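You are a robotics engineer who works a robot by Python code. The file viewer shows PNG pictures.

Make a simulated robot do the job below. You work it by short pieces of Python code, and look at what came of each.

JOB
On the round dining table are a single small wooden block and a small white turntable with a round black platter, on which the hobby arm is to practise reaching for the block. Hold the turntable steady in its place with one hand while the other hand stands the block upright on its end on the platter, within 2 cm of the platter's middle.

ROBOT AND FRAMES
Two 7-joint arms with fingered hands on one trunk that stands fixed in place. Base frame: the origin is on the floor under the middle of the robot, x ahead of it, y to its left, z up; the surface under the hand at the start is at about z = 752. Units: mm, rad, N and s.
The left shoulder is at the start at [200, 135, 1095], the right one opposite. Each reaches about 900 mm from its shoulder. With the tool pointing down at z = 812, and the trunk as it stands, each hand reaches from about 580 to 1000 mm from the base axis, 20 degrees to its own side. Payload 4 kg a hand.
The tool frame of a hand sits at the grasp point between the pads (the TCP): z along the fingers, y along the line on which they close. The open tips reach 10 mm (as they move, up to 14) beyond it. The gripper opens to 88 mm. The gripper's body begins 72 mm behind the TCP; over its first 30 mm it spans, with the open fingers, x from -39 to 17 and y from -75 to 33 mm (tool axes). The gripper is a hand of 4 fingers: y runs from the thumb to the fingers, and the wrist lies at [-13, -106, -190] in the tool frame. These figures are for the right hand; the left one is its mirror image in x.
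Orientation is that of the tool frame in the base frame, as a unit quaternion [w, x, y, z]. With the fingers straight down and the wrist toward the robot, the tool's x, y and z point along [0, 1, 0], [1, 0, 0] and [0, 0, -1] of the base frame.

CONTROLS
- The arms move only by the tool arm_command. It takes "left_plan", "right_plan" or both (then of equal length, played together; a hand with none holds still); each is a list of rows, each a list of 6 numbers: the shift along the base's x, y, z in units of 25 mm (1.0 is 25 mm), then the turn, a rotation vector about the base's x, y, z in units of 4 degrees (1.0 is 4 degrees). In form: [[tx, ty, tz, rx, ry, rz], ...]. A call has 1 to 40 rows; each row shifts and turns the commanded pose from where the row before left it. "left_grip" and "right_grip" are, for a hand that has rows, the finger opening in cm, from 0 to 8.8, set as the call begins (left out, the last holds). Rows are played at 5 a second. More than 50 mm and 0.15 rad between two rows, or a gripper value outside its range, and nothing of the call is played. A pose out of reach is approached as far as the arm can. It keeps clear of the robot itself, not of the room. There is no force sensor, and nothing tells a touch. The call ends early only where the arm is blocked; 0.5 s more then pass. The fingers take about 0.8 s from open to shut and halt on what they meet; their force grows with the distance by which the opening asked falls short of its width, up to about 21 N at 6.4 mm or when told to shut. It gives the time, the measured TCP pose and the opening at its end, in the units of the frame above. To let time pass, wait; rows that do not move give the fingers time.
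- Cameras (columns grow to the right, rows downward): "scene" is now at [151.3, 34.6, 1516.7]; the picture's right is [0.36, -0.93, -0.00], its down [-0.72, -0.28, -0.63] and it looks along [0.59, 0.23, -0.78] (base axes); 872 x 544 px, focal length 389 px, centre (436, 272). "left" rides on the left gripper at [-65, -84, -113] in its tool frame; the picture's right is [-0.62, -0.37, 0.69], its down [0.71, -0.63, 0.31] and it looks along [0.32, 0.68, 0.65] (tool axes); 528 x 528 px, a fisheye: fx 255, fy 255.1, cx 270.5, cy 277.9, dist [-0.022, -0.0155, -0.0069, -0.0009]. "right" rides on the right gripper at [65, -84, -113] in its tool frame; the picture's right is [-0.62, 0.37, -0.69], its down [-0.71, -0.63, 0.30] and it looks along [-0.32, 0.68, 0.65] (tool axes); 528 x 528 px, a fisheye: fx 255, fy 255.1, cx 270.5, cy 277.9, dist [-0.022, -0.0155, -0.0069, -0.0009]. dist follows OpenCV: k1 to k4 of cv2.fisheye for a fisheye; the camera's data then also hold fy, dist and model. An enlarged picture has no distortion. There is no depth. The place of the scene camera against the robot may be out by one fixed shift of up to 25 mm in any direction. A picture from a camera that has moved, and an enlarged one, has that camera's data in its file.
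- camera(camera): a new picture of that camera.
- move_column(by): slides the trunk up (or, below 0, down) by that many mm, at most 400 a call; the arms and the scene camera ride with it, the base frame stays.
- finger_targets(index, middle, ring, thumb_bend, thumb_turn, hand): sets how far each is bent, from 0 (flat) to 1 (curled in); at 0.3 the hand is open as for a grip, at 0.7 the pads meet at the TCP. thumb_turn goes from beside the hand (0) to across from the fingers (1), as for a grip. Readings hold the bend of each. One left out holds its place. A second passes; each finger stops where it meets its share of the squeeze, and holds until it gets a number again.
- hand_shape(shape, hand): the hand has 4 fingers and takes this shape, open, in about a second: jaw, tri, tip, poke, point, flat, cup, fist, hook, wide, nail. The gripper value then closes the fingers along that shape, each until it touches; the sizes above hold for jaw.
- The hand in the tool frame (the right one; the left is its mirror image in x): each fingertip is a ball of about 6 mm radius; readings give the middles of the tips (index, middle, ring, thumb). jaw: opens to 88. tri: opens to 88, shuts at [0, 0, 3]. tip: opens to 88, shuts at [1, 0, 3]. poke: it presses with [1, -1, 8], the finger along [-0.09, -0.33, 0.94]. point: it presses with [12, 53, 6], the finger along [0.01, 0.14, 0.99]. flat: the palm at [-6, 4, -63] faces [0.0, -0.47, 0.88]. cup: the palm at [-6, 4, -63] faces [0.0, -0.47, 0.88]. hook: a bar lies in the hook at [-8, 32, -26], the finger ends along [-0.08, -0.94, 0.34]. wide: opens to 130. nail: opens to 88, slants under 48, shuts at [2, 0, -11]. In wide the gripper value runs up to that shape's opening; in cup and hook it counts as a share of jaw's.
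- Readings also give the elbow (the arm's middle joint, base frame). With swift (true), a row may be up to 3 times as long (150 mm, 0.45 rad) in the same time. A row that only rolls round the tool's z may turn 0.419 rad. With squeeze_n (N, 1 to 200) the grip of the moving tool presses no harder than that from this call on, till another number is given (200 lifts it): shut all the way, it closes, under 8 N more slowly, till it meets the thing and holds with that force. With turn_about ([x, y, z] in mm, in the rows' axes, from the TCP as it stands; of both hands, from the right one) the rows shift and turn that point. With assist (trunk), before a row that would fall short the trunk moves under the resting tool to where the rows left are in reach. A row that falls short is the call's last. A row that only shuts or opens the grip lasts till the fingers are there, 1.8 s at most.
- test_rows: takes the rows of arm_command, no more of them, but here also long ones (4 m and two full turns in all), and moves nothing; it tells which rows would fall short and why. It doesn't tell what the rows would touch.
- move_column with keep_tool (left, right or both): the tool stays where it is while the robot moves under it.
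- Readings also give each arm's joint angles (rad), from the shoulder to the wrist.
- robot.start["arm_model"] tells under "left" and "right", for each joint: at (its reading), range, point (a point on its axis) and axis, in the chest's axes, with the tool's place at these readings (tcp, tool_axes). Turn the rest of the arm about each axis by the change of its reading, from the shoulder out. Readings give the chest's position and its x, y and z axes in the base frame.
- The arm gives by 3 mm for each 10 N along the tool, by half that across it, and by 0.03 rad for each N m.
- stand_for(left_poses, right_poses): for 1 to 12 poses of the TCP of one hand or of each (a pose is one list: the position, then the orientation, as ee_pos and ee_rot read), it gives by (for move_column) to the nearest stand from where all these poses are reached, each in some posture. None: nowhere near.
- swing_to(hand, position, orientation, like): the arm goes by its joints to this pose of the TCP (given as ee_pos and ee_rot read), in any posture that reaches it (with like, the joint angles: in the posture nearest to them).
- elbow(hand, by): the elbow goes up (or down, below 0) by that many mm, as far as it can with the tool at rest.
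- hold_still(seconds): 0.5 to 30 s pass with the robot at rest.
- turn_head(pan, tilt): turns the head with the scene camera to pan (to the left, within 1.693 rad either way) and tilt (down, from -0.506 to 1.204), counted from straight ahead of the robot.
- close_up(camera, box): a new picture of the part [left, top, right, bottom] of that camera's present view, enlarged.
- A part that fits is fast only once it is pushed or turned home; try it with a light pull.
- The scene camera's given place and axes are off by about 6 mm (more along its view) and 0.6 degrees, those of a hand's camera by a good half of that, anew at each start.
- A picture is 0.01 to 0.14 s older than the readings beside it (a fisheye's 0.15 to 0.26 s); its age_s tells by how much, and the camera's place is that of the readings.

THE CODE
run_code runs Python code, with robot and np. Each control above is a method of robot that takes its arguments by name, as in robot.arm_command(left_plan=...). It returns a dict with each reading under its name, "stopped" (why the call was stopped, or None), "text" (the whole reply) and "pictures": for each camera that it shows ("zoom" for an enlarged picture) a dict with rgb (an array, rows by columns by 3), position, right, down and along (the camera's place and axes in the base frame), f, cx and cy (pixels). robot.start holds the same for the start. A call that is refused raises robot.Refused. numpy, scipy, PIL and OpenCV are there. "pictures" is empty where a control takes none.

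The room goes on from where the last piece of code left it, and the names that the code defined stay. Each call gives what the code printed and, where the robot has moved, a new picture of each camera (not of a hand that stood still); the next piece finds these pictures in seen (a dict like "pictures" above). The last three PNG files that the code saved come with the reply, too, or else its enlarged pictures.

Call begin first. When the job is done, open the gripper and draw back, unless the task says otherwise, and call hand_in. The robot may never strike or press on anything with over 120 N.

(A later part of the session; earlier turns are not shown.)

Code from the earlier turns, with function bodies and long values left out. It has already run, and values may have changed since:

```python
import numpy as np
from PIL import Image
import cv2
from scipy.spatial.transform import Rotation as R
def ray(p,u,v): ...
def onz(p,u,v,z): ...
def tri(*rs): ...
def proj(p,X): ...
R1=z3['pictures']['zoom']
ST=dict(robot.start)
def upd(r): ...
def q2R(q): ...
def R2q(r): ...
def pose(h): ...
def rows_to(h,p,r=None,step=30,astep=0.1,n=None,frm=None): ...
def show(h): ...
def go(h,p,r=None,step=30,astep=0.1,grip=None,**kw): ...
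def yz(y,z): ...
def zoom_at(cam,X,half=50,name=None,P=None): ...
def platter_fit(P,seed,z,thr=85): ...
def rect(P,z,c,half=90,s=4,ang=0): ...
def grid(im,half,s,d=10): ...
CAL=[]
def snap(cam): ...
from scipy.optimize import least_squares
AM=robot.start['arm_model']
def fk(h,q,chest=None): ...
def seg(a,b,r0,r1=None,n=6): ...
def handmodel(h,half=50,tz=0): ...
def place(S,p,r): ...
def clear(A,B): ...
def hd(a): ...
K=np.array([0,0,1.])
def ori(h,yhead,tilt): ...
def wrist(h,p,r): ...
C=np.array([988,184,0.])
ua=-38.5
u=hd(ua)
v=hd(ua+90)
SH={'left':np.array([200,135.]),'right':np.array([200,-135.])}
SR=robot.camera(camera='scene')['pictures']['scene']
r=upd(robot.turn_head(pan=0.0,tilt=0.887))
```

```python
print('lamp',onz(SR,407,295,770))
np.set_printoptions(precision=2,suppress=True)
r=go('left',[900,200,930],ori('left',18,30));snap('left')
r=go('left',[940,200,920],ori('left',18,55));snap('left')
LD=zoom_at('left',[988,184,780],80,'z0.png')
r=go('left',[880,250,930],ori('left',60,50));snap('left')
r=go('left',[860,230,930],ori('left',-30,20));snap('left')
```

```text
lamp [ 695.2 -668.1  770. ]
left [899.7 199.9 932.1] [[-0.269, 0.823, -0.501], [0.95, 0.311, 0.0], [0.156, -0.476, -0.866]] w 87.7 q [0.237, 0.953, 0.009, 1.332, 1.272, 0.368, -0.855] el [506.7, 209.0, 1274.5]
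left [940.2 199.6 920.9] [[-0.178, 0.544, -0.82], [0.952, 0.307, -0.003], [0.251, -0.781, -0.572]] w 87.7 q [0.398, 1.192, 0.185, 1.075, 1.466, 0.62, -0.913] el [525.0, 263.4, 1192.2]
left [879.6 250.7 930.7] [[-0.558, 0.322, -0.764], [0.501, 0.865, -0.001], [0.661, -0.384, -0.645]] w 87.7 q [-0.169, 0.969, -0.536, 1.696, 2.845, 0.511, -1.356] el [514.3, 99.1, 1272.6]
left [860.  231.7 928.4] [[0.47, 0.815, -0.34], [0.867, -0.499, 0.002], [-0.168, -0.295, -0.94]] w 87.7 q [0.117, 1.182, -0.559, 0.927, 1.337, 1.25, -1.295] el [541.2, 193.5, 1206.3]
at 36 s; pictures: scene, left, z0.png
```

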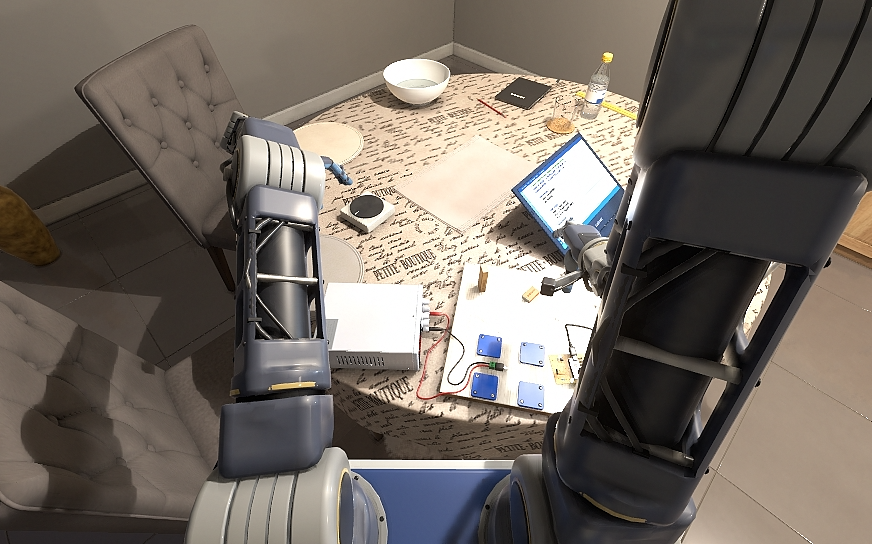

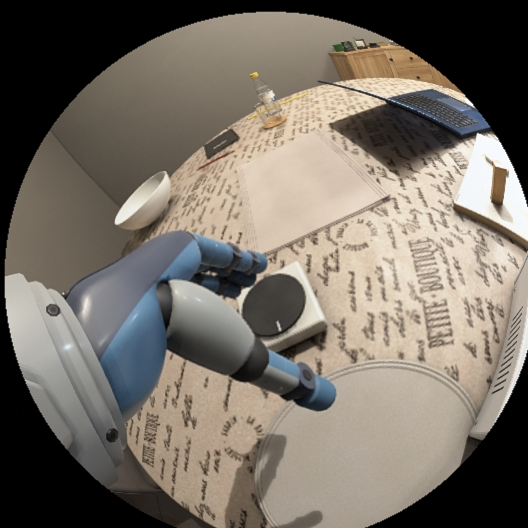

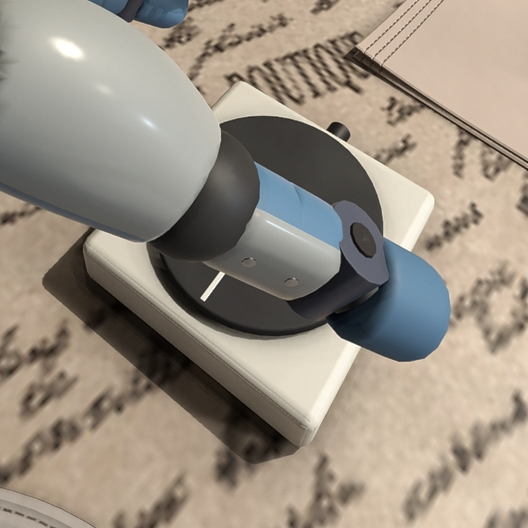

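```python
r=go('left',[780,400,980],ori('left',10,20));snap('left')
r=go('right',[720,-150,980],ori('right',0,0));snap('right')
r=go('right',[820,-20,950],ori('right',20,0));snap('right')
r=go('right',[880,50,930],ori('right',-10,25));snap('right')
r=go('right',[920,100,900],ori('right',-38.5,45));snap('right')
RA=zoom_at('right',[988,184,780],80,'z0.png')
```

```text
left [781.  395.8 981. ] [[-0.16, 0.924, -0.347], [0.985, 0.171, 0.001], [0.06, -0.341, -0.938]] w 87.7 q [0.194, 0.918, -0.7, 1.421, 1.497, 0.998, -1.21] el [493.4, 213.4, 1291.9]
right [ 722.3 -151.7  980.1] [[0.0, 1.0, -0.003], [1.0, 0.0, 0.0], [0.0, -0.003, -1.0]] w 85.5 q [0.183, 0.457, 0.138, 2.033, 2.077, -0.017, -2.162] el [389.8, -165.4, 1399.9]
right [818.2 -18.5 950.3] [[-0.339, 0.941, 0.002], [0.941, 0.339, -0.004], [-0.004, 0.001, -1.0]] w 85.5 q [0.269, 0.831, 0.609, 1.599, 2.131, -0.288, -2.553] el [481.4, -190.0, 1317.2]
right [881.   48.3 929.4] [[0.156, 0.892, 0.423], [0.984, -0.176, 0.008], [0.082, 0.416, -0.906]] w 85.5 q [-0.031, 0.932, 0.278, 1.4, 2.304, -0.093, -1.901] el [508.8, -117.0, 1281.3]
right [919.1 101.  900.2] [[0.436, 0.557, 0.707], [0.786, -0.619, 0.003], [0.439, 0.554, -0.707]] w 85.5 q [-0.677, 1.162, -0.609, 1.333, 2.77, 0.197, -1.124] el [486.6, 66.2, 1208.1]
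at 46 s; pictures: scene, right, left, z0.png
```

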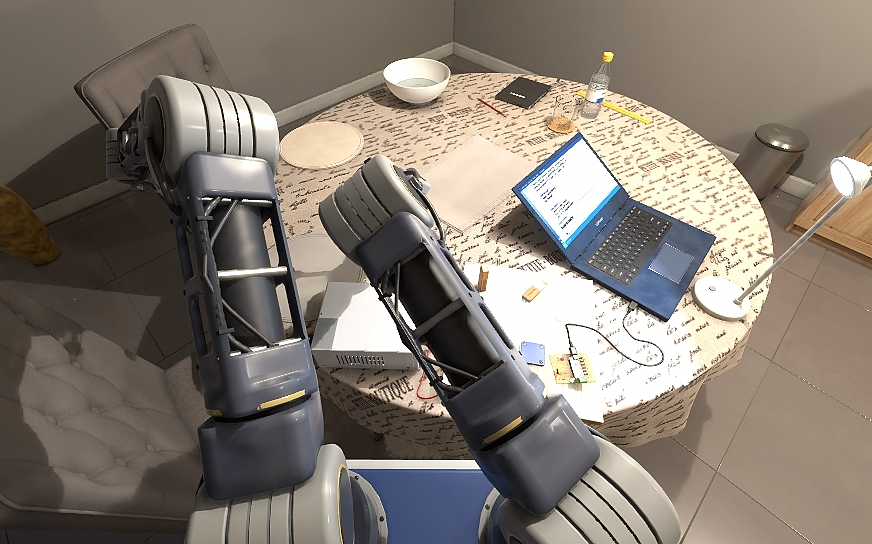

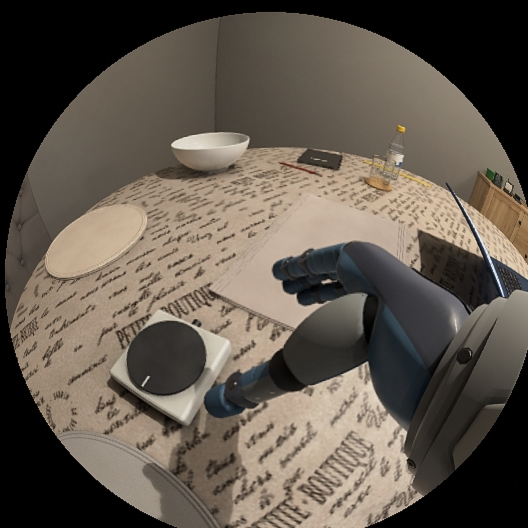

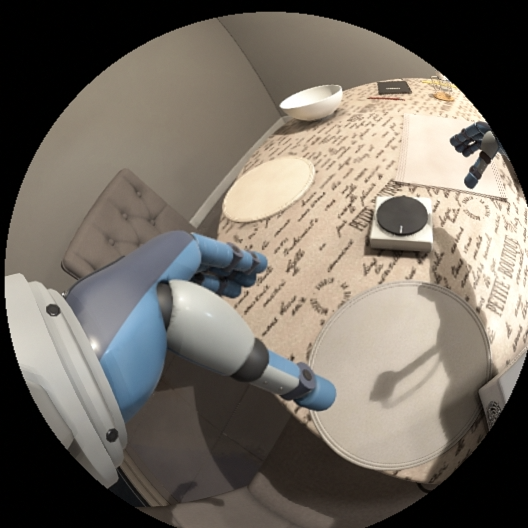

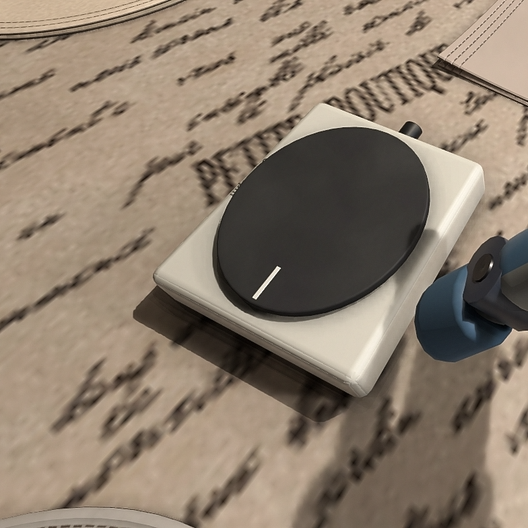

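```python
def projv(P,X):
    X=X-P['position'];x=X@P['right'];y=X@P['down'];w=X@P['along']
    if P.get('model')=='fisheye':
        r=np.hypot(x,y)+1e-9;th=np.arctan2(r,w);k=P['dist']
        td=th*(1+k[0]*th**2+k[1]*th**4+k[2]*th**6+k[3]*th**8)
        return P['cx']+P['f']*td*x/r,P['cy']+P['fy']*td*y/r,th
    return P['cx']+P['f']*x/w,P['cy']+P['f']*y/w,np.arctan2(np.hypot(x,y),w)
X0,X1,Y0,Y1=450,1450,-500,550
gx,gy=np.meshgrid(np.arange(X0,X1,1.0),np.arange(Y0,Y1,1.0),indexing='ij')
G=np.stack([gx,gy,np.full(gx.shape,752.)],-1)
def ortho(P):
    a,b,th=projv(P,G)
    im=cv2.remap(cv2.cvtColor(P['rgb'],cv2.COLOR_RGB2GRAY),a.astype(np.float32),b.astype(np.float32),cv2.INTER_CUBIC)
    dd=np.linalg.norm(G-P['position'],axis=-1)
    res=dd/P['f']*dd/(P['position'][2]-752)
    m=(th<np.radians(56))&(res<4.0)&(a>3)&(b>3)&(a<P['rgb'].shape[1]-3)&(b<P['rgb'].shape[0]-3)
    return im,m
OR=[ortho(P) for P in CAL]
print(len(CAL),[P['cam'][0] for P in CAL],[int(m.sum()/1000) for _,m in OR])
def matches(i,j,hw=20,sr=14,stp=24):
    (A,ma),(B,mb)=OR[i],OR[j];out=[]
    for x in range(hw+sr,A.shape[0]-hw-sr-1,stp):
        for y in range(hw+sr,A.shape[1]-hw-sr-1,stp):
            if not(ma[x,y] and mb[x,y]):continue
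            if not(ma[x-hw:x+hw+1,y-hw:y+hw+1].all() and mb[x-hw:x+hw+1,y-hw:y+hw+1].all()):continue
            T=A[x-hw:x+hw+1,y-hw:y+hw+1]
            if T.std()<12:continue
            c=cv2.matchTemplate(B[x-hw-sr:x+hw+sr+1,y-hw-sr:y+hw+sr+1],T,cv2.TM_CCOEFF_NORMED)
            a,b=np.unravel_index(c.argmax(),c.shape)
            if c[a,b]<0.8 or min(a,b)==0 or max(a,b)==2*sr:continue
            ca=c[a-1,b]-2*c[a,b]+c[a+1,b];cb=c[a,b-1]-2*c[a,b]+c[a,b+1];cab=(c[a+1,b+1]+c[a-1,b-1]-c[a+1,b-1]-c[a-1,b+1])/4
            H=np.array([[ca,cab],[cab,cb]])
            if np.linalg.eigvalsh(H).max()>-0.012:continue
            dlt=-np.linalg.solve(H,[(c[a+1,b]-c[a-1,b])/2,(c[a,b+1]-c[a,b-1])/2])
            out.append([X0+x,Y0+y,X0+x+a-sr+dlt[0],Y0+y+b-sr+dlt[1]])
    return np.array(out).reshape(-1,4)
def allmatch():
    M={}
    for i in range(len(CAL)):
        for j in range(i+1,len(CAL)):
            m=matches(i,j)
            if len(m)>=5:M[i,j]=m
    return M
M=allmatch()
print({k:(len(m),np.round(np.median(m[:,2:]-m[:,:2],0),1).tolist()) for k,m in M.items()})
```

```text
14 ['l', 'r', 'l', 'l', 'r', 'l', 'l', 'l', 'l', 'l', 'r', 'r', 'r', 'r'] [254, 286, 274, 300, 224, 325, 287, 273, 331, 265, 320, 316, 338, 296]
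{(0, 1): (29, [-11.2, 5.4]), (0, 2): (11, [-8.9, -3.8]), (0, 3): (32, [-7.1, 6.1]), (0, 4): (20, [-4.7, 7.9]), (0, 5): (30, [-5.7, 7.4]), (0, 6): (21, [-6.7, -1.3]), (0, 7): (12, [-9.5, 6.8]), (0, 8): (44, [-8.7, 5.8]), (0, 9): (37, [-6.9, 1.5]), (0, 10): (20, [-12.2, 7.3]), (0, 11): (20, [-10.4, 6.2]), (0, 12): (32, [-11.0, 10.5]), (0, 13): (17, [-11.5, 9.0]), (1, 2): (30, [4.4, -9.8]), (1, 3): (71, [5.6, -1.0]), (1, 4): (160, [6.4, 0.2]), (1, 5): (32, [9.4, 1.0]), (1, 6): (19, [8.2, -8.8]), (1, 8): (91, [2.8, -0.7]), (1, 9): (19, [6.3, -3.4]), (1, 10): (128, [-1.3, 1.5]), (1, 11): (89, [0.8, 0.1]), (1, 12): (66, [0.2, 4.7]), (1, 13): (28, [0.7, 3.4]), (2, 3): (92, [2.5, 9.3]), (2, 4): (17, [4.0, 11.7]), (2, 5): (68, [6.4, 11.1]), (2, 6): (68, [5.0, 0.1]), (2, 7): (40, [-0.2, 10.8]), (2, 8): (66, [0.1, 8.2]), (2, 9): (61, [2.5, 4.7]), (2, 10): (57, [-6.8, 10.7]), (2, 11): (90, [-6.1, 9.5]), (2, 12): (59, [-4.6, 11.4]), (2, 13): (58, [-5.5, 12.0]), (3, 4): (52, [2.3, 2.4]), (3, 5): (87, [3.8, 1.3]), (3, 6): (68, [2.9, -9.8]), (3, 7): (38, [-2.3, 1.2]), (3, 8): (118, [-2.0, -0.3]), (3, 9): (63, [0.4, -4.7]), (3, 10): (122, [-7.9, 2.2]), (3, 11): (119, [-6.9, 0.6]), (3, 12): (108, [-5.8, 4.2]), (3, 13): (53, [-5.4, 3.2]), (4, 5): (16, [0.7, -1.5]), (4, 6): (7, [-0.6, -11.2]), (4, 8): (69, [-4.7, -1.9]), (4, 9): (8, [-1.8, -5.8]), (4, 10): (106, [-8.1, 1.5]), (4, 11): (77, [-5.7, -0.4]), (4, 12): (62, [-7.0, 4.2]), (4, 13): (23, [-6.9, 1.4]), (5, 6): (101, [-0.4, -11.8]), (5, 7): (105, [-6.5, -2.1]), (5, 8): (89, [-5.5, -2.3]), (5, 9): (77, [-2.1, -6.4]), (5, 10): (41, [-10.6, -0.5]), (5, 11): (69, [-9.3, -1.1]), (5, 12): (62, [-9.8, 1.9]), (5, 13): (47, [-8.5, 1.4]), (6, 7): (71, [-6.4, 9.6]), (6, 8): (68, [-4.6, 7.6]), (6, 9): (66, [-1.0, 3.3]), (6, 10): (32, [-9.7, 8.7]),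 (6, 11): (59, [-8.6, 6.5]), (6, 12): (47, [-6.2, 10.2]), (6, 13): (32, [-7.1, 8.7]), (7, 8): (63, [0.6, -3.6]), (7, 9): (92, [3.2, -7.0]), (7, 10): (28, [-8.1, -0.9]), (7, 11): (61, [-6.9, -1.9]), (7, 12): (111, [-5.7, 0.2]), (7, 13): (119, [-7.8, -0.3]), (8, 9): (113, [2.0, -3.5]), (8, 10): (122, [-4.7, 2.5]), (8, 11): (129, [-3.6, 0.9]), (8, 12): (118, [-3.0, 5.1]), (8, 13): (55, [-3.8, 3.3]), (9, 10): (43, [-9.1, 4.9]), (9, 11): (70, [-9.3, 2.1]), (9, 12): (104, [-6.8, 6.4]), (9, 13): (84, [-9.9, 5.5]), (10, 11): (124, [2.0, -1.1]), (10, 12): (98, [1.6, 3.1]), (10, 13): (35, [2.1, 2.1]), (11, 12): (146, [1.7, 4.7]), (11, 13): (78, [2.2, 3.1]), (12, 13): (145, [-1.5, -0.5])}
at 46 s; pictures: none, as the robot has not moved
```

```python
def corrected(P,mt,mr,vt=np.zeros(3),vr=np.zeros(3)):
    Q=dict(P);Rc=np.c_[P['right'],P['down'],P['along']]
    Rc=R.from_matrix(Rc).as_matrix()
    pos=P['position']+Rc@mt+vt;Rn=R.from_rotvec(vr).as_matrix()@Rc@R.from_rotvec(mr).as_matrix()
    Q['position']=pos;Q['right'],Q['down'],Q['along']=Rn.T;return Q
def solveBA(M,sv=(0.8,0.003)):
    N=len(CAL);D={}
    for (i,j),m in M.items():
        a=np.c_[m[:,:2],np.full(len(m),752.)]-CAL[i]['position'];b=np.c_[m[:,2:],np.full(len(m),752.)]-CAL[j]['position']
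        D[i,j]=(a@np.c_[CAL[i]['right'],CAL[i]['down'],CAL[i]['along']],b@np.c_[CAL[j]['right'],CAL[j]['down'],CAL[j]['along']])
    def cams(x):
        o=[]
        for i,P in enumerate(CAL):
            k=0 if P['cam']=='left' else 6;w=x[13+6*i:19+6*i]
            o.append(corrected(P,x[k:k+3],x[k+3:k+6]/1000,w[:3],w[3:]/1000))
        return o
    def hit(Q,d,z):
        d=d@np.array([Q['right'],Q['down'],Q['along']]);return (Q['position']+d*((z-Q['position'][2])/d[:,2])[:,None])[:,:2]
    def data(x):
        Q=cams(x);z=752+x[12]
        return np.concatenate([(hit(Q[i],a,z)-hit(Q[j],b,z)).ravel() for (i,j),(a,b) in D.items()])
    sig=np.r_[[3,3,3,6,6,6]*2,3,([sv[0]]*3+[sv[1]*1000]*3)*N]
    x=np.zeros(len(sig));w=None
    for it in range(4):
        e=data(x);w=1/np.sqrt(1+(e/(8 if it==0 else 0.7))**2)
        x=least_squares(lambda x:np.r_[data(x)*w/1.5,x/sig],x,method='lm').x
    e=data(x);print('res med',np.median(abs(e)))
    return x,cams(x)
xb,CQ=solveBA(M)
print('left',xb[:6],'right',xb[6:12],'z',752+xb[12]);print(xb[13:].reshape(-1,6))
```

```text
res med 0.13415219896148756
left [ 0.42  4.13  5.78 -7.41  3.34  1.77] right [ 0.79 -0.01  2.27 -0.36 -0.28 -0.82] z 749.0481061198897
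[[ -0.45  -0.53  -0.15  -3.58   2.68  -1.93]
 [ -0.85   0.32   0.84   0.62  -0.48   0.79]
 [  0.76   6.67   0.52  -2.93   0.85  -0.37]
 [ -0.13  -1.95  -0.59  -5.08  -1.11  -0.4 ]
 [ -0.8    0.49  -0.55   0.37   9.13   2.17]
 [ -0.1   -4.43  -1.3    4.37   3.93  -8.27]
 [ -0.42   1.51   0.12  20.61   7.19   1.92]
 [ -0.51   0.57   0.37  -1.96  -2.51   0.95]
 [ -0.28  -1.05   0.73 -10.13   3.     7.36]
 [  0.84  -0.27   0.77  -1.72  -0.18   0.81]
 [ -0.34  -0.41   0.45   0.91  -4.71  -0.86]
 [ -0.72   0.3    0.58   4.82  -2.02  -5.28]
 [  1.16  -1.16  -0.73  -4.85   0.66   4.44]
 [  1.83  -0.06  -0.85  -1.9    0.29  -1.85]]
at 46 s; pictures: none, as the robot has not moved
```

```python
CAL=[CAL[0],CAL[1],CAL[3]]
def still(t=0.8): return upd(robot.hold_still(seconds=t))
still();snap('right');snap('left')
RA=zoom_at('right',[988,184,780],80,'z0.png')
r=go('right',[920,60,900],ori('right',-10,25));still();snap('right')
RB=zoom_at('right',[988,184,780],70,'z1.png')
r=go('right',[850,0,940],ori('right',35,10));still();snap('right')
r=go('right',[760,-80,960],ori('right',0,0));still();snap('right')
r=go('right',[680,-180,960],ori('right',20,0));still();snap('right')
RBk=zoom_at('right',[715,-111,800],50,'z2.png')
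```

```text
right [919.3  61.3 900.5] [[0.156, 0.893, 0.423], [0.985, -0.172, 0.001], [0.073, 0.416, -0.906]] w 85.5 q [0.094, 1.157, 0.606, 1.155, 1.936, -0.307, -1.792] el [543.9, -146.6, 1211.9]
right [850.7   0.7 940.9] [[-0.558, 0.811, 0.175], [0.824, 0.566, -0.0], [-0.099, 0.145, -0.984]] w 85.5 q [0.522, 1.374, 1.374, 1.283, 1.909, -0.782, -3.004] el [526.4, -280.3, 1157.5]
right [758.8 -81.5 957.5] [[-0.004, 1.0, 0.003], [1.0, 0.004, 0.003], [0.003, 0.003, -1.0]] w 85.5 q [0.689, 0.927, 1.129, 1.908, 1.354, -0.745, -1.724] el [452.9, -295.8, 1299.6]
right [ 678.1 -179.   962.5] [[-0.341, 0.94, -0.007], [0.94, 0.341, 0.005], [0.007, -0.005, -1.0]] w 85.5 q [1.127, 0.843, 1.192, 2.133, 1.527, -0.377, -2.325] el [350.2, -372.2, 1322.6]
at 59 s; pictures: scene, right, z0.png, z1.png, z2.png
```

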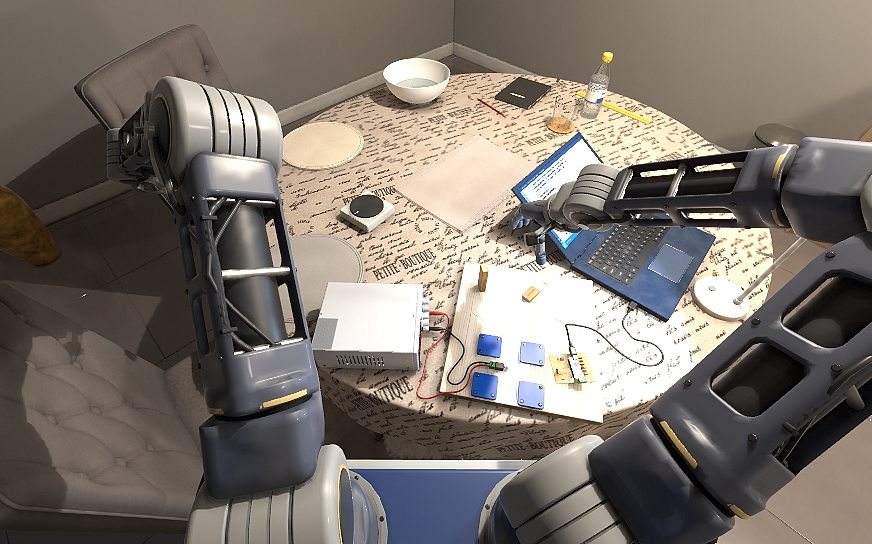

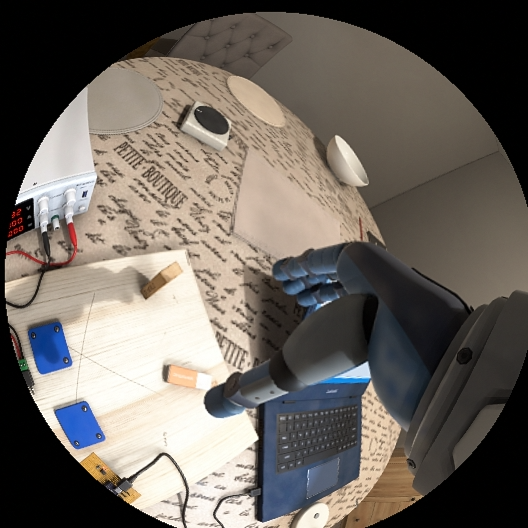

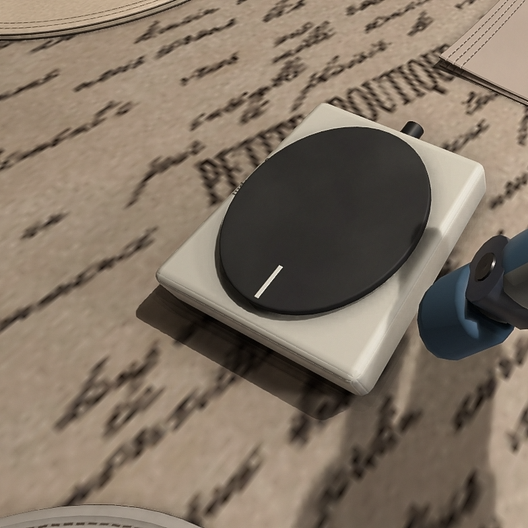

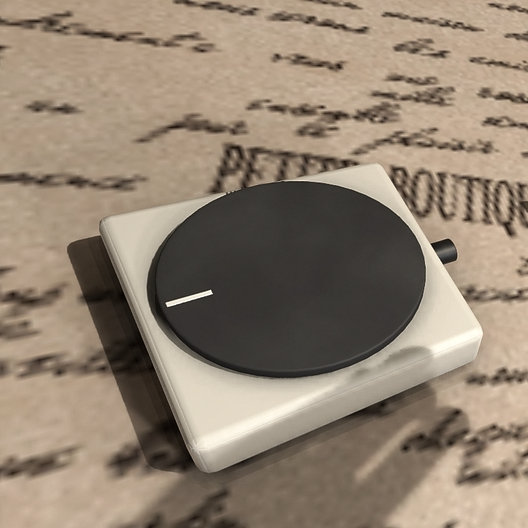

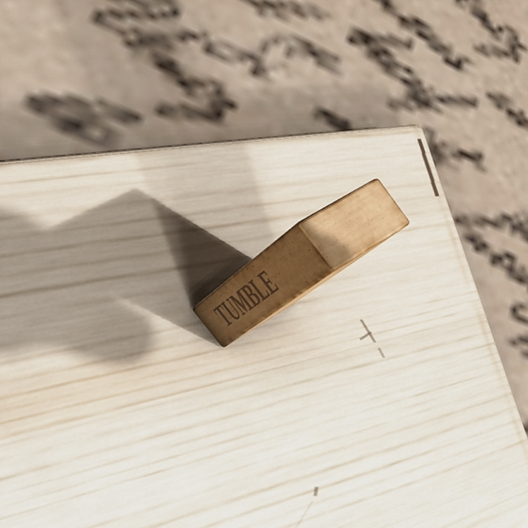

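```python
SC=seen['scene']
print('lamp head',tri(ray(SR,400,182),ray(SC,850,177)),'pole foot',tri(ray(SR,417,291),ray(SC,738,302)))
for tgt,yh in(([480,-450,1000],-40),([420,-520,1000],-50)):
    t=robot.test_rows(right_plan=rows_to('right',tgt,ori('right',yh,0)));print(t['text'])
```

```text
lamp head (array([ 606.69, -579.61, 1181.98]), [4.3, 4.3]) pole foot (array([ 637.52, -649.07,  829.68]), [2.5, 2.5])
every row is in reach
right fingertips at the last pose, as now bent (base frame): [[524.0, -479.0, 996.0], [515.0, -490.0, 995.0], [506.0, -501.0, 998.0], [444.0, -419.0, 997.0]]
every row is in reach
right fingertips at the last pose, as now bent (base frame): [[458.0, -555.0, 996.0], [447.0, -564.0, 995.0], [437.0, -573.0, 998.0], [390.0, -482.0, 997.0]]
at 59 s; pictures: scene
```

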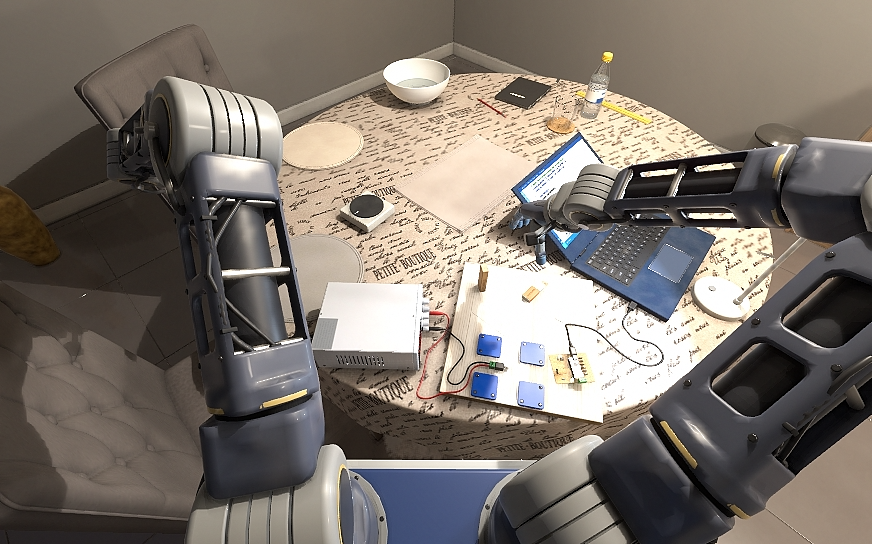

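```python
r=go('right',[400,-520,980],ori('right',-50,0))
r=go('left',[880,290,920],ori('left',0,0));still();snap('left')
LA=zoom_at('left',[988,184,780],65)
r=go('left',[900,240,930],ori('left',18,55));still();snap('left')
LD=zoom_at('left',[988,184,780],70,'z0.png')
r=go('left',[850,120,940],ori('left',-30,20));still();snap('left')
r=go('left',[900,150,940],ori('left',50,30));still();snap('left')
LE=zoom_at('left',[988,184,780],70,'z1.png')
```

```text
right [ 401.7 -518.4  980.6] [[0.762, 0.647, 0.004], [0.647, -0.762, 0.001], [0.004, 0.001, -1.0]] w 85.5 q [2.039, 0.48, 0.991, 2.318, 1.098, -0.199, -1.511] el [145.2, -312.4, 1405.7]
left [880.1 292.6 919.5] [[0.003, 1.0, 0.004], [1.0, -0.003, -0.001], [-0.001, 0.004, -1.0]] w 87.7 q [-0.099, 1.1, -0.759, 1.239, 1.438, 0.691, -1.173] el [533.3, 127.5, 1235.5]
left [899.1 241.4 930.5] [[-0.183, 0.539, -0.822], [0.949, 0.314, -0.006], [0.255, -0.782, -0.569]] w 87.7 q [0.19, 1.129, -0.375, 1.25, 1.887, 0.983, -0.981] el [531.8, 212.6, 1216.9]
left [849.3 119.7 939.7] [[0.474, 0.81, -0.345], [0.864, -0.504, 0.004], [-0.171, -0.3, -0.939]] w 87.7 q [-0.106, 1.045, -0.55, 1.194, 1.379, 1.107, -1.314] el [527.7, 117.3, 1249.0]
left [901.6 149.8 940.2] [[-0.668, 0.555, -0.495], [0.641, 0.767, -0.006], [0.377, -0.321, -0.869]] w 87.7 q [-0.377, 0.967, -0.62, 1.484, 1.482, 0.159, -0.171] el [499.4, 37.9, 1273.3]
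at 76 s; pictures: scene, right, left, z0.png, z1.png
```

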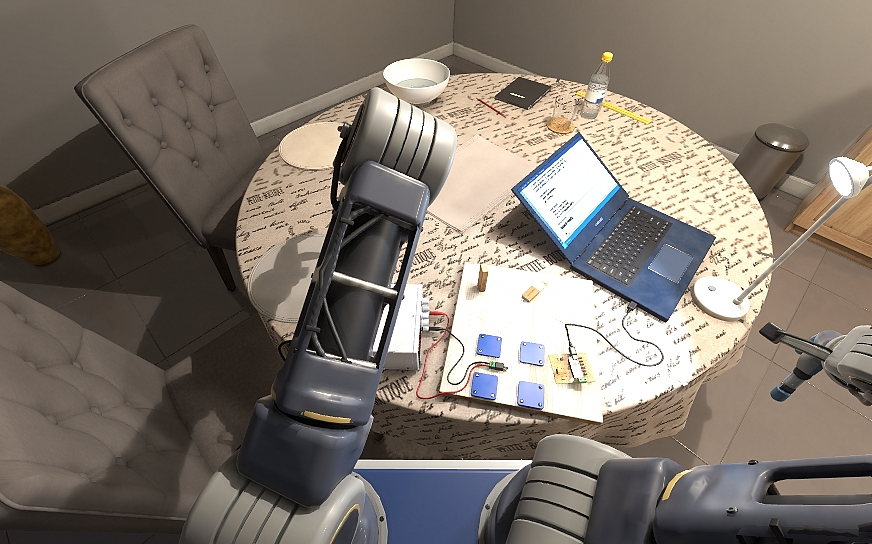

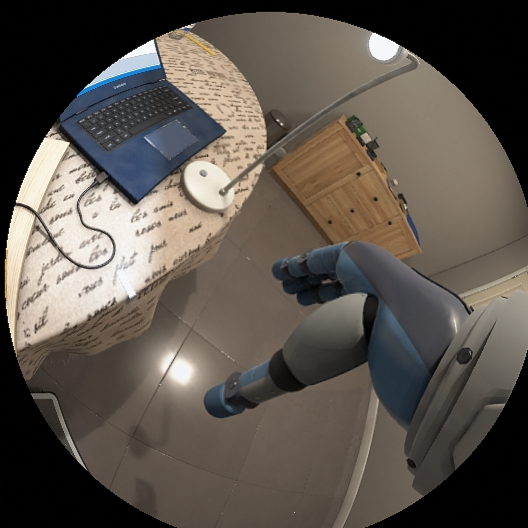

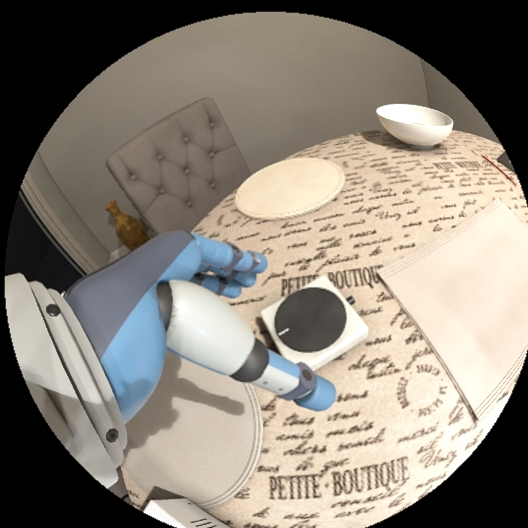

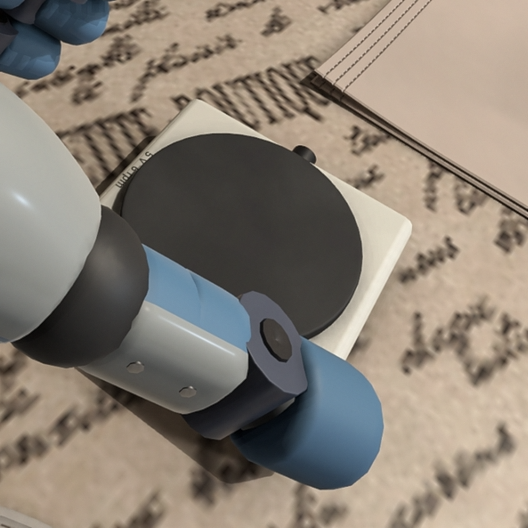

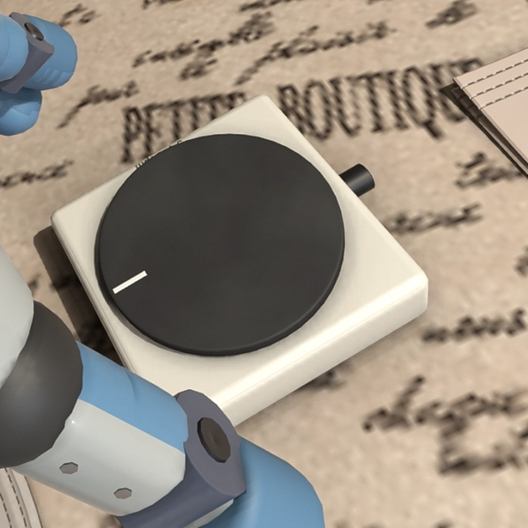

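```python
rows=rows_to('left',[780,0,950],ori('left',75,35))+rows_to('left',[680,-115,930],ori('left',97,50),frm=(np.array([780,0,950.]),ori('left',75,35)))
t=robot.test_rows(left_plan=rows);print(t['text'])
if 'every row is in reach' in t['text']:
    r=go('left',[780,0,950],ori('left',75,35));still();snap('left')
    LB1=zoom_at('left',[715,-111,800],50,'z0.png')
    r=go('left',[680,-115,930],ori('left',97,50));still();snap('left')
    LB2=zoom_at('left',[715,-111,800],60,'z1.png')
OR=[ortho(P) for P in CAL];M=allmatch()
xb,CQ=solveBA(M)
print('left',xb[:6],'right',xb[6:12],'z',752+xb[12]);print([P['cam'][0] for P in CAL]);print(xb[13:].reshape(-1,6))
```

```text
every row is in reach
left fingertips at the last pose, as now bent (base frame): [[679.0, -65.0, 932.0], [671.0, -65.0, 921.0], [660.0, -66.0, 912.0], [687.0, -164.0, 929.0]]
left [780.7   2.4 950.6] [[-0.787, 0.218, -0.577], [0.265, 0.964, 0.003], [0.557, -0.151, -0.817]] w 87.8 q [-0.712, 0.766, -0.374, 1.805, 1.894, -0.539, -0.052] el [416.0, -34.5, 1334.3]
left [ 680.  -115.1  929.8] [[-0.638, -0.075, -0.766], [-0.12, 0.993, 0.003], [0.76, 0.094, -0.643]] w 87.8 q [-1.061, 0.918, -0.323, 1.689, 2.211, -1.031, 0.391] el [363.0, -128.3, 1285.4]
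res med 0.11049312761734598
left [ 1.19  1.59  3.78 -7.48  4.52 -0.85] right [ 1.76 -1.56  1.27  1.02  0.86 -1.45] z 752.649403520098
['l', 'r', 'l', 'r', 'l', 'r', 'r', 'r', 'r', 'l', 'l', 'l', 'l', 'l', 'l']
[[-0.   -0.45 -0.39 -0.52  1.55 -1.38]
 [-0.52  0.04  0.79  0.78  0.61  0.01]
 [-0.49  0.5  -0.12 -2.33 -1.06 -0.87]
 [ 1.1  -0.48 -0.46 -0.07  1.78 -0.36]
 [ 0.44 -1.06  0.19  0.8   0.64 -0.41]
 [ 0.21  0.01  0.25 -0.02  0.7   0.87]
 [-0.13  0.18 -0.25 -0.17 -2.13 -0.68]
 [ 0.42  0.21 -0.2   0.47  0.15  0.52]
 [-0.85 -0.82  0.09  1.34 -0.46  0.91]
 [ 0.38  0.16 -0.79 -0.53  2.05 -0.19]
 [-0.49 -0.47 -0.29  2.51 -0.12  1.05]
 [ 0.32  1.03  0.53  0.27 -0.01  0.35]
 [-0.61  0.23  0.85 -1.03  2.2  -0.83]
 [ 0.42  0.53 -0.24 -0.49 -0.35  4.16]
 [-0.19  0.37 -0.01  0.53 -0.78 -0.23]]
at 81 s; pictures: scene, left, z0.png, z1.png
```

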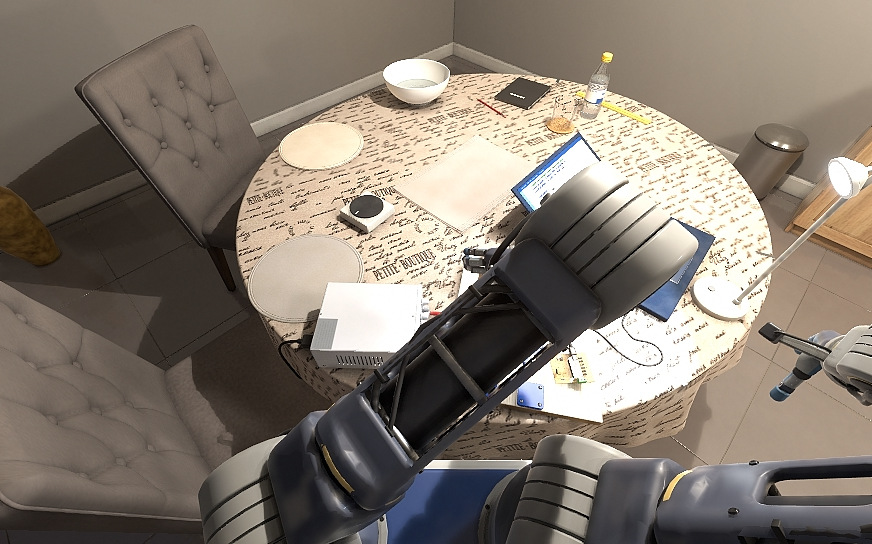

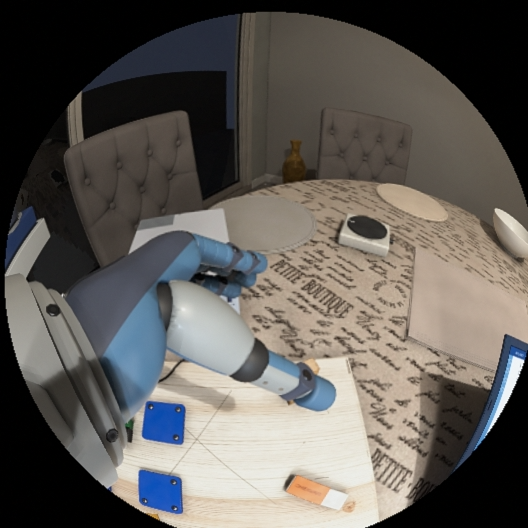

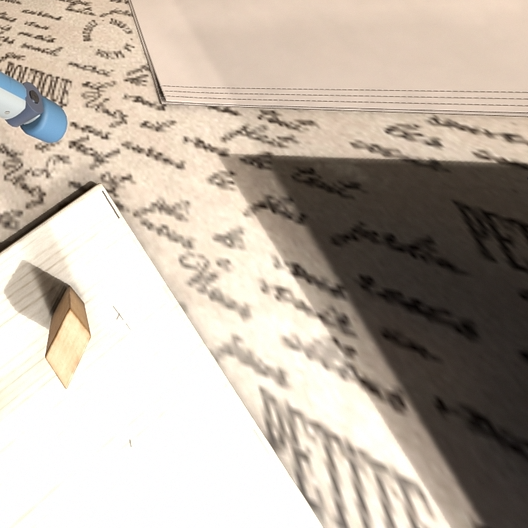

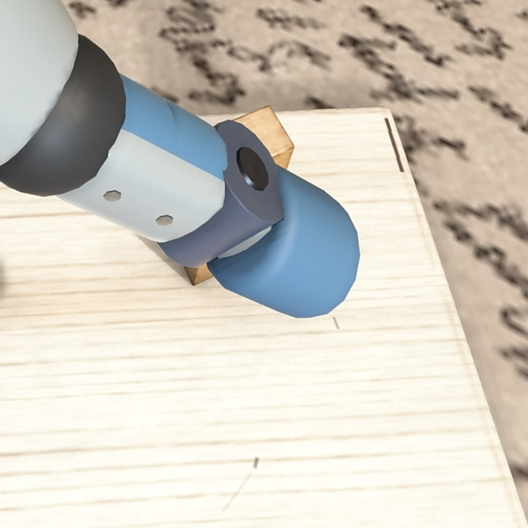

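```python
def fix(Z,cam):
    k=0 if cam=='left' else 6
    for i,P in enumerate(CAL):
        if P['cam']==cam and np.allclose(P['position'],Z['position'],atol=0.05) and 19+6*i<=len(xb):
            w=xb[13+6*i:19+6*i];return corrected(Z,xb[k:k+3],xb[k+3:k+6]/1000,w[:3],w[3:]/1000)
    return corrected(Z,xb[k:k+3],xb[k+3:k+6]/1000)
r1,rb,l1,l2=fix(R1,'right'),fix(RBk,'right'),fix(LB1,'left'),fix(LB2,'left')
print('far-left',tri(ray(r1,217,82),ray(rb,378,178),ray(l1,82,304),ray(l2,269,105)))
print('far-left',tri(ray(r1,217,82),ray(rb,378,178),ray(l2,269,105)))
print('far-right',tri(ray(r1,249,110),ray(rb,409,223),ray(l2,294,145)))
print('near-right',tri(ray(r1,213,151),ray(rb,333,270),ray(l1,66,388)))
print('near-left',tri(ray(r1,180,122),ray(rb,299,222),ray(l1,46,356)))
print('bot near-left',tri(ray(r1,100,213),ray(rb,194,306)))
print('bot near-right',tri(ray(r1,131,237),ray(rb,224,347),ray(l2,193,286)))
ra,rb_,le,ld=fix(RA,'right'),fix(RB,'right'),fix(LE,'left'),fix(LD,'left')
mo=tri(ray(ra,257,297),ray(rb_,166,305),ray(le,114,291));mi=tri(ray(ra,280.5,266),ray(rb_,212,292.5),ray(le,146,273))
print(mo,mi)
zt=(mo[0][2]+mi[0][2])/2
def platter_pts(P,seed,z,thr=95):
    g=P['rgb'].astype(float).mean(2);m=(g<thr).astype(np.uint8)
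    m=cv2.morphologyEx(m,cv2.MORPH_OPEN,cv2.getStructuringElement(cv2.MORPH_ELLIPSE,(61,61)))
    n,l=cv2.connectedComponents(m);mm=(l==l[seed[1],seed[0]]).astype(np.uint8)
    c=max(cv2.findContours(mm,cv2.RETR_EXTERNAL,cv2.CHAIN_APPROX_NONE)[0],key=len)[:,0]
    return np.array([onz(P,a,b,z) for a,b in c[::4]])
ims=[]
for P in(ra,rb_,le,fix(LA,'left')):
    ims.append(grid(rect(P,779,[988,184],80,3,np.radians(-38.5)),80,3))
Image.fromarray(np.vstack([np.hstack(ims[:2]),np.hstack(ims[2:])])).save('z0.png')
```

```text
far-left (array([ 726.04, -103.43,  840.68]), [0.3, 0.9, 4.1, 2.9])
far-left (array([ 722.39, -103.66,  844.91]), [0.4, 0.3, 0.2])
far-right (array([ 723.98, -116.68,  845.55]), [0.4, 0.1, 0.5])
near-right (array([ 701.26, -120.03,  843.76]), [0.5, 0.2, 0.6])
near-left (array([ 699.62, -107.15,  843.84]), [0.6, 0.3, 0.4])
bot near-left (array([ 700.62, -106.82,  768.46]), [0.3, 0.3])
bot near-right (array([ 701.18, -120.49,  771.12]), [0.5, 0.0, 0.4])
(array([945.56, 215.12, 787.72]), [0.2, 0.2, 0.1]) (array([957.52, 207.53, 785.5 ]), [0.2, 0.2, 0.3])
at 81 s; pictures: z0.png
```

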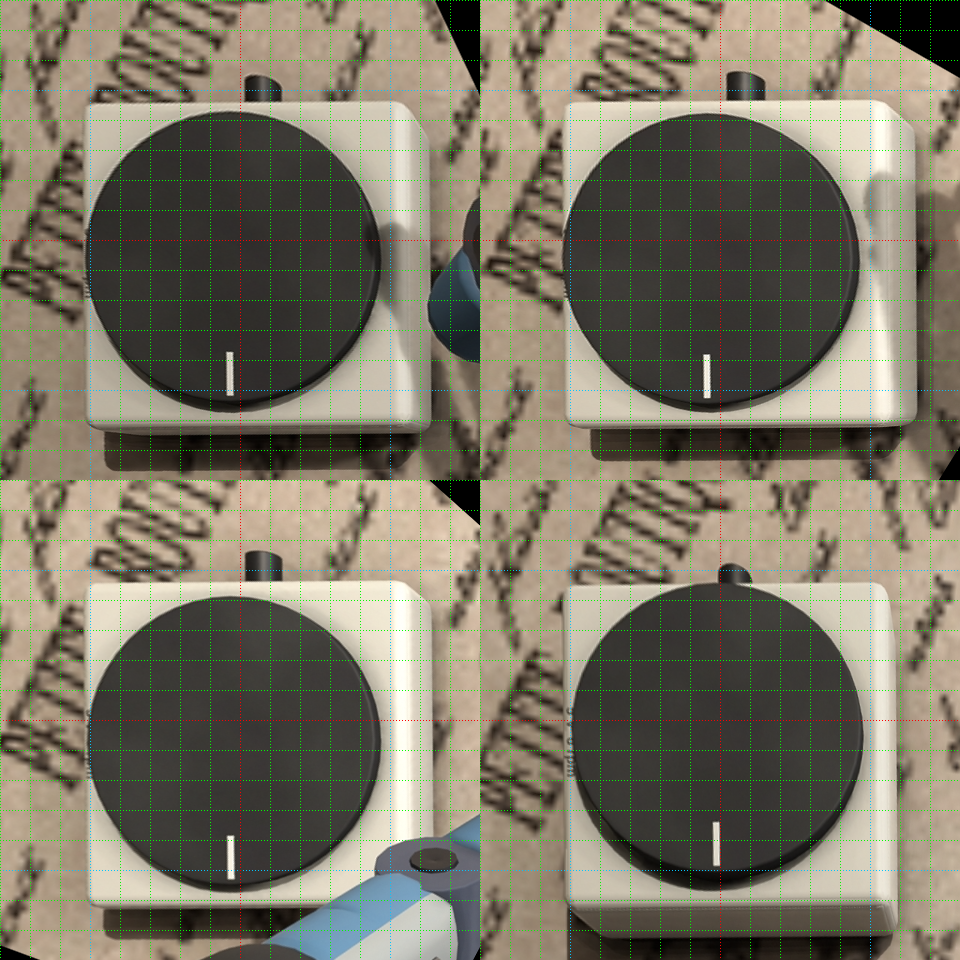

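```python
C=np.array([980.5,187.4,0]);ua=-38.3;u=hd(ua);v=hd(ua+90)
B=np.array([711.8,-111.9,844.5]);bh=8.5
r=upd(robot.hand_shape(shape='tri',hand='left'));print(r['left_bend'],r['left_fingertips'],r['left_width'])
for g in(1.4,4.5):
    r=upd(robot.arm_command(left_plan=[[0]*6]*4,left_grip=g));r=still(0.5);print(g,r['left_bend'],r['left_fingertips'],r['left_width'])
Rg=ori('left',bh+90,50)
r=go('left',B+[0,0,35]-hd(bh)*25,Rg,step=15);still();show('left')
Z=fix(zoom_at('left',B-[0,0,10],70,'z0.png'),'left')
```

```text
[0.31, 0.3, 0.92, 0.3, 0.97] [[-6.0, 48.9, 1.9], [7.0, 50.8, 3.1], [21.2, -6.7, -42.6], [-0.1, -50.1, 0.5]] 86.4
1.4 [0.64, 0.64, 0.95, 0.64, 1.0] [[-5.8, 12.5, 3.0], [7.5, 13.0, 3.5], [21.2, -6.2, -45.9], [0.4, -13.8, 2.7]] 13.7
4.5 [0.49, 0.5, 0.95, 0.49, 1.0] [[-6.9, 28.5, 2.9], [5.7, 27.8, 4.7], [21.2, -6.2, -45.9], [0.0, -29.9, 2.8]] 44.6
left [ 687.  -117.1  879.4] [[-0.639, -0.095, -0.764], [-0.147, 0.989, -0.0], [0.755, 0.112, -0.646]] w 44.6 q [-1.028, 1.045, -0.298, 1.607, 2.224, -1.018, 0.438] el [377.9, -141.4, 1244.8]
left [ 686.7 -117.2  879.7] [[-0.639, -0.096, -0.764], [-0.146, 0.989, -0.002], [0.756, 0.11, -0.646]] w 44.6 q [-1.03, 1.044, -0.298, 1.609, 2.224, -1.018, 0.438] el [377.9, -141.4, 1244.8]
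at 89 s; pictures: scene, left, z0.png
```

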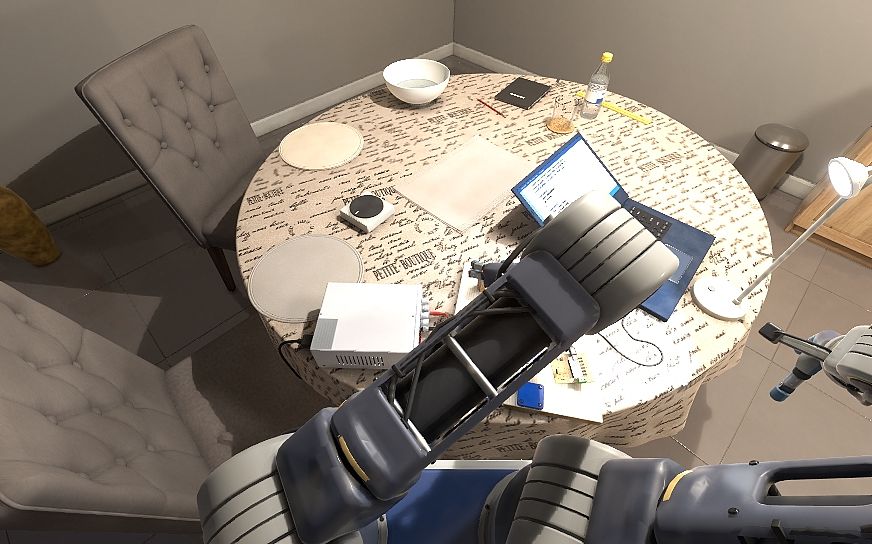

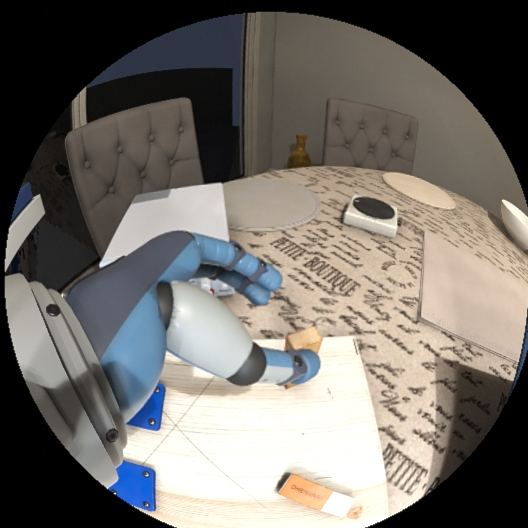

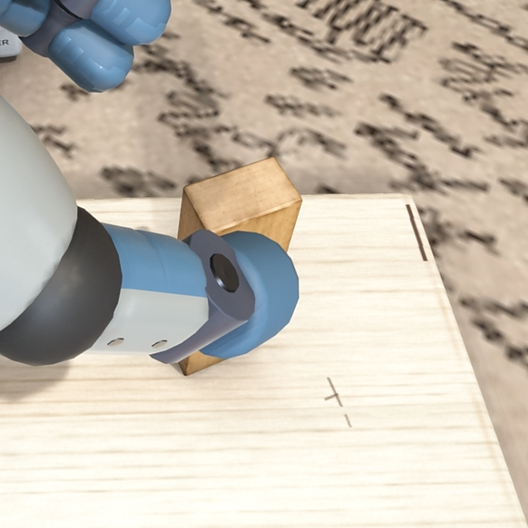

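```python
for px in[(274,157),(302,198),(184,188)]: print(onz(Z,*px,844.5))
Pg=B-[0,0,13]-hd(bh)*2.5
r=go('left',Pg+[0,0,22]-hd(bh)*12,Rg,step=10);still(0.5)
r=go('left',Pg,Rg,step=7);still();show('left')
Z=fix(zoom_at('left',B-[0,0,10],70,'z0.png'),'left')
p,r_=pose('left');print(Pg);print(p+r_.apply(ST['left_fingertips']))
```

```text
[ 722.96 -103.52  844.5 ]
[ 725.12 -115.68  844.5 ]
[ 699.48 -107.34  844.5 ]
left [ 699.5 -113.2  853. ] [[-0.633, -0.095, -0.768], [-0.147, 0.989, -0.001], [0.76, 0.113, -0.64]] w 44.6 q [-1.007, 1.114, -0.298, 1.562, 2.21, -0.997, 0.463] el [386.0, -147.4, 1225.7]
left [ 708.5 -113.7  831.4] [[-0.633, -0.096, -0.768], [-0.15, 0.989, 0.0], [0.76, 0.115, -0.64]] w 44.6 q [-0.997, 1.178, -0.309, 1.504, 2.224, -0.981, 0.457] el [397.4, -150.8, 1198.7]
left [ 708.4 -114.   831.7] [[-0.633, -0.095, -0.768], [-0.147, 0.989, -0.001], [0.76, 0.113, -0.64]] w 44.6 q [-0.997, 1.178, -0.309, 1.504, 2.222, -0.981, 0.459] el [399.0, -146.5, 1202.7]
[ 709.33 -112.27  831.5 ]
[[ 710.78  -84.83  835.12]
 [ 704.27  -86.51  824.29]
 [ 661.01 -127.31  844.8 ]
 [ 714.93 -143.26  829.93]]
at 92 s; pictures: scene, left, z0.png
```

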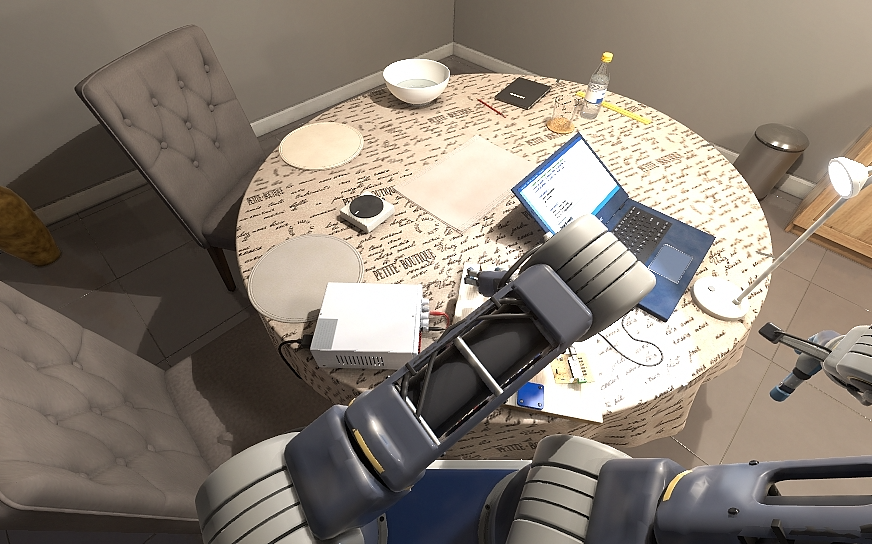

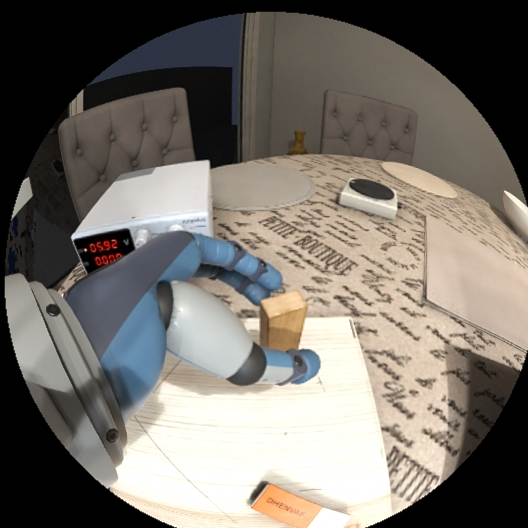

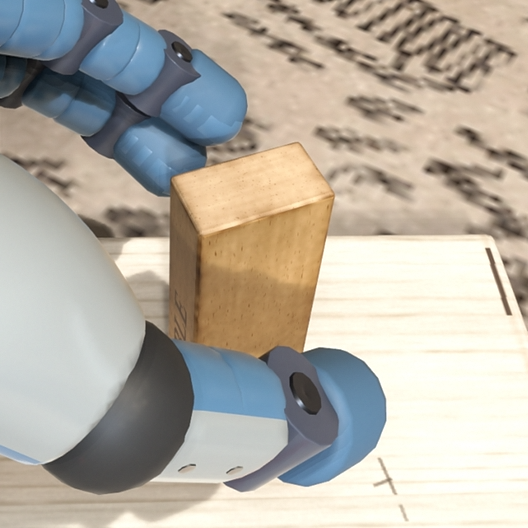

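```python
pts=np.array([onz(Z,*px,844.5) for px in[(298,142),(334,195),(201,236),(171,178)]]);print(pts,pts.mean(0))
p,r_=pose('left');print('block top in tool',r_.inv().apply(pts.mean(0)-p))
off=(pts.mean(0)-p)@hd(bh+90);print('lateral',off)
d=hd(bh+90)*(off+0.4)
r=upd(robot.arm_command(left_plan=[list(np.r_[d/25,0,0,0]),[0]*6],left_grip=2.6));still(0.6);show('left');print(ST['left_fingertips'])
Z=fix(zoom_at('left',B-[0,0,10],60,'z0.png'),'left')
pts=np.array([onz(Z,*px,844.5) for px in[(298,142)]])
```

```text
[[ 723.31 -101.61  844.5 ]
 [ 725.37 -114.57  844.5 ]
 [ 701.89 -118.48  844.5 ]
 [ 699.77 -105.56  844.5 ]] [ 712.59 -110.06  844.5 ]
block top in tool [-12.86   3.28  -4.57]
lateral 3.282071967047688
left [ 707.9 -109.3  831.5] [[-0.633, -0.095, -0.768], [-0.147, 0.989, -0.001], [0.76, 0.113, -0.64]] w 25.7 q [-0.995, 1.175, -0.312, 1.517, 2.217, -0.972, 0.464] el [400.3, -149.2, 1199.2]
[[-7.4, 18.8, 2.0], [7.2, 18.8, 3.0], [21.2, -6.2, -45.9], [-0.3, -20.0, 2.9]]
at 94 s; pictures: scene, left, z0.png
```

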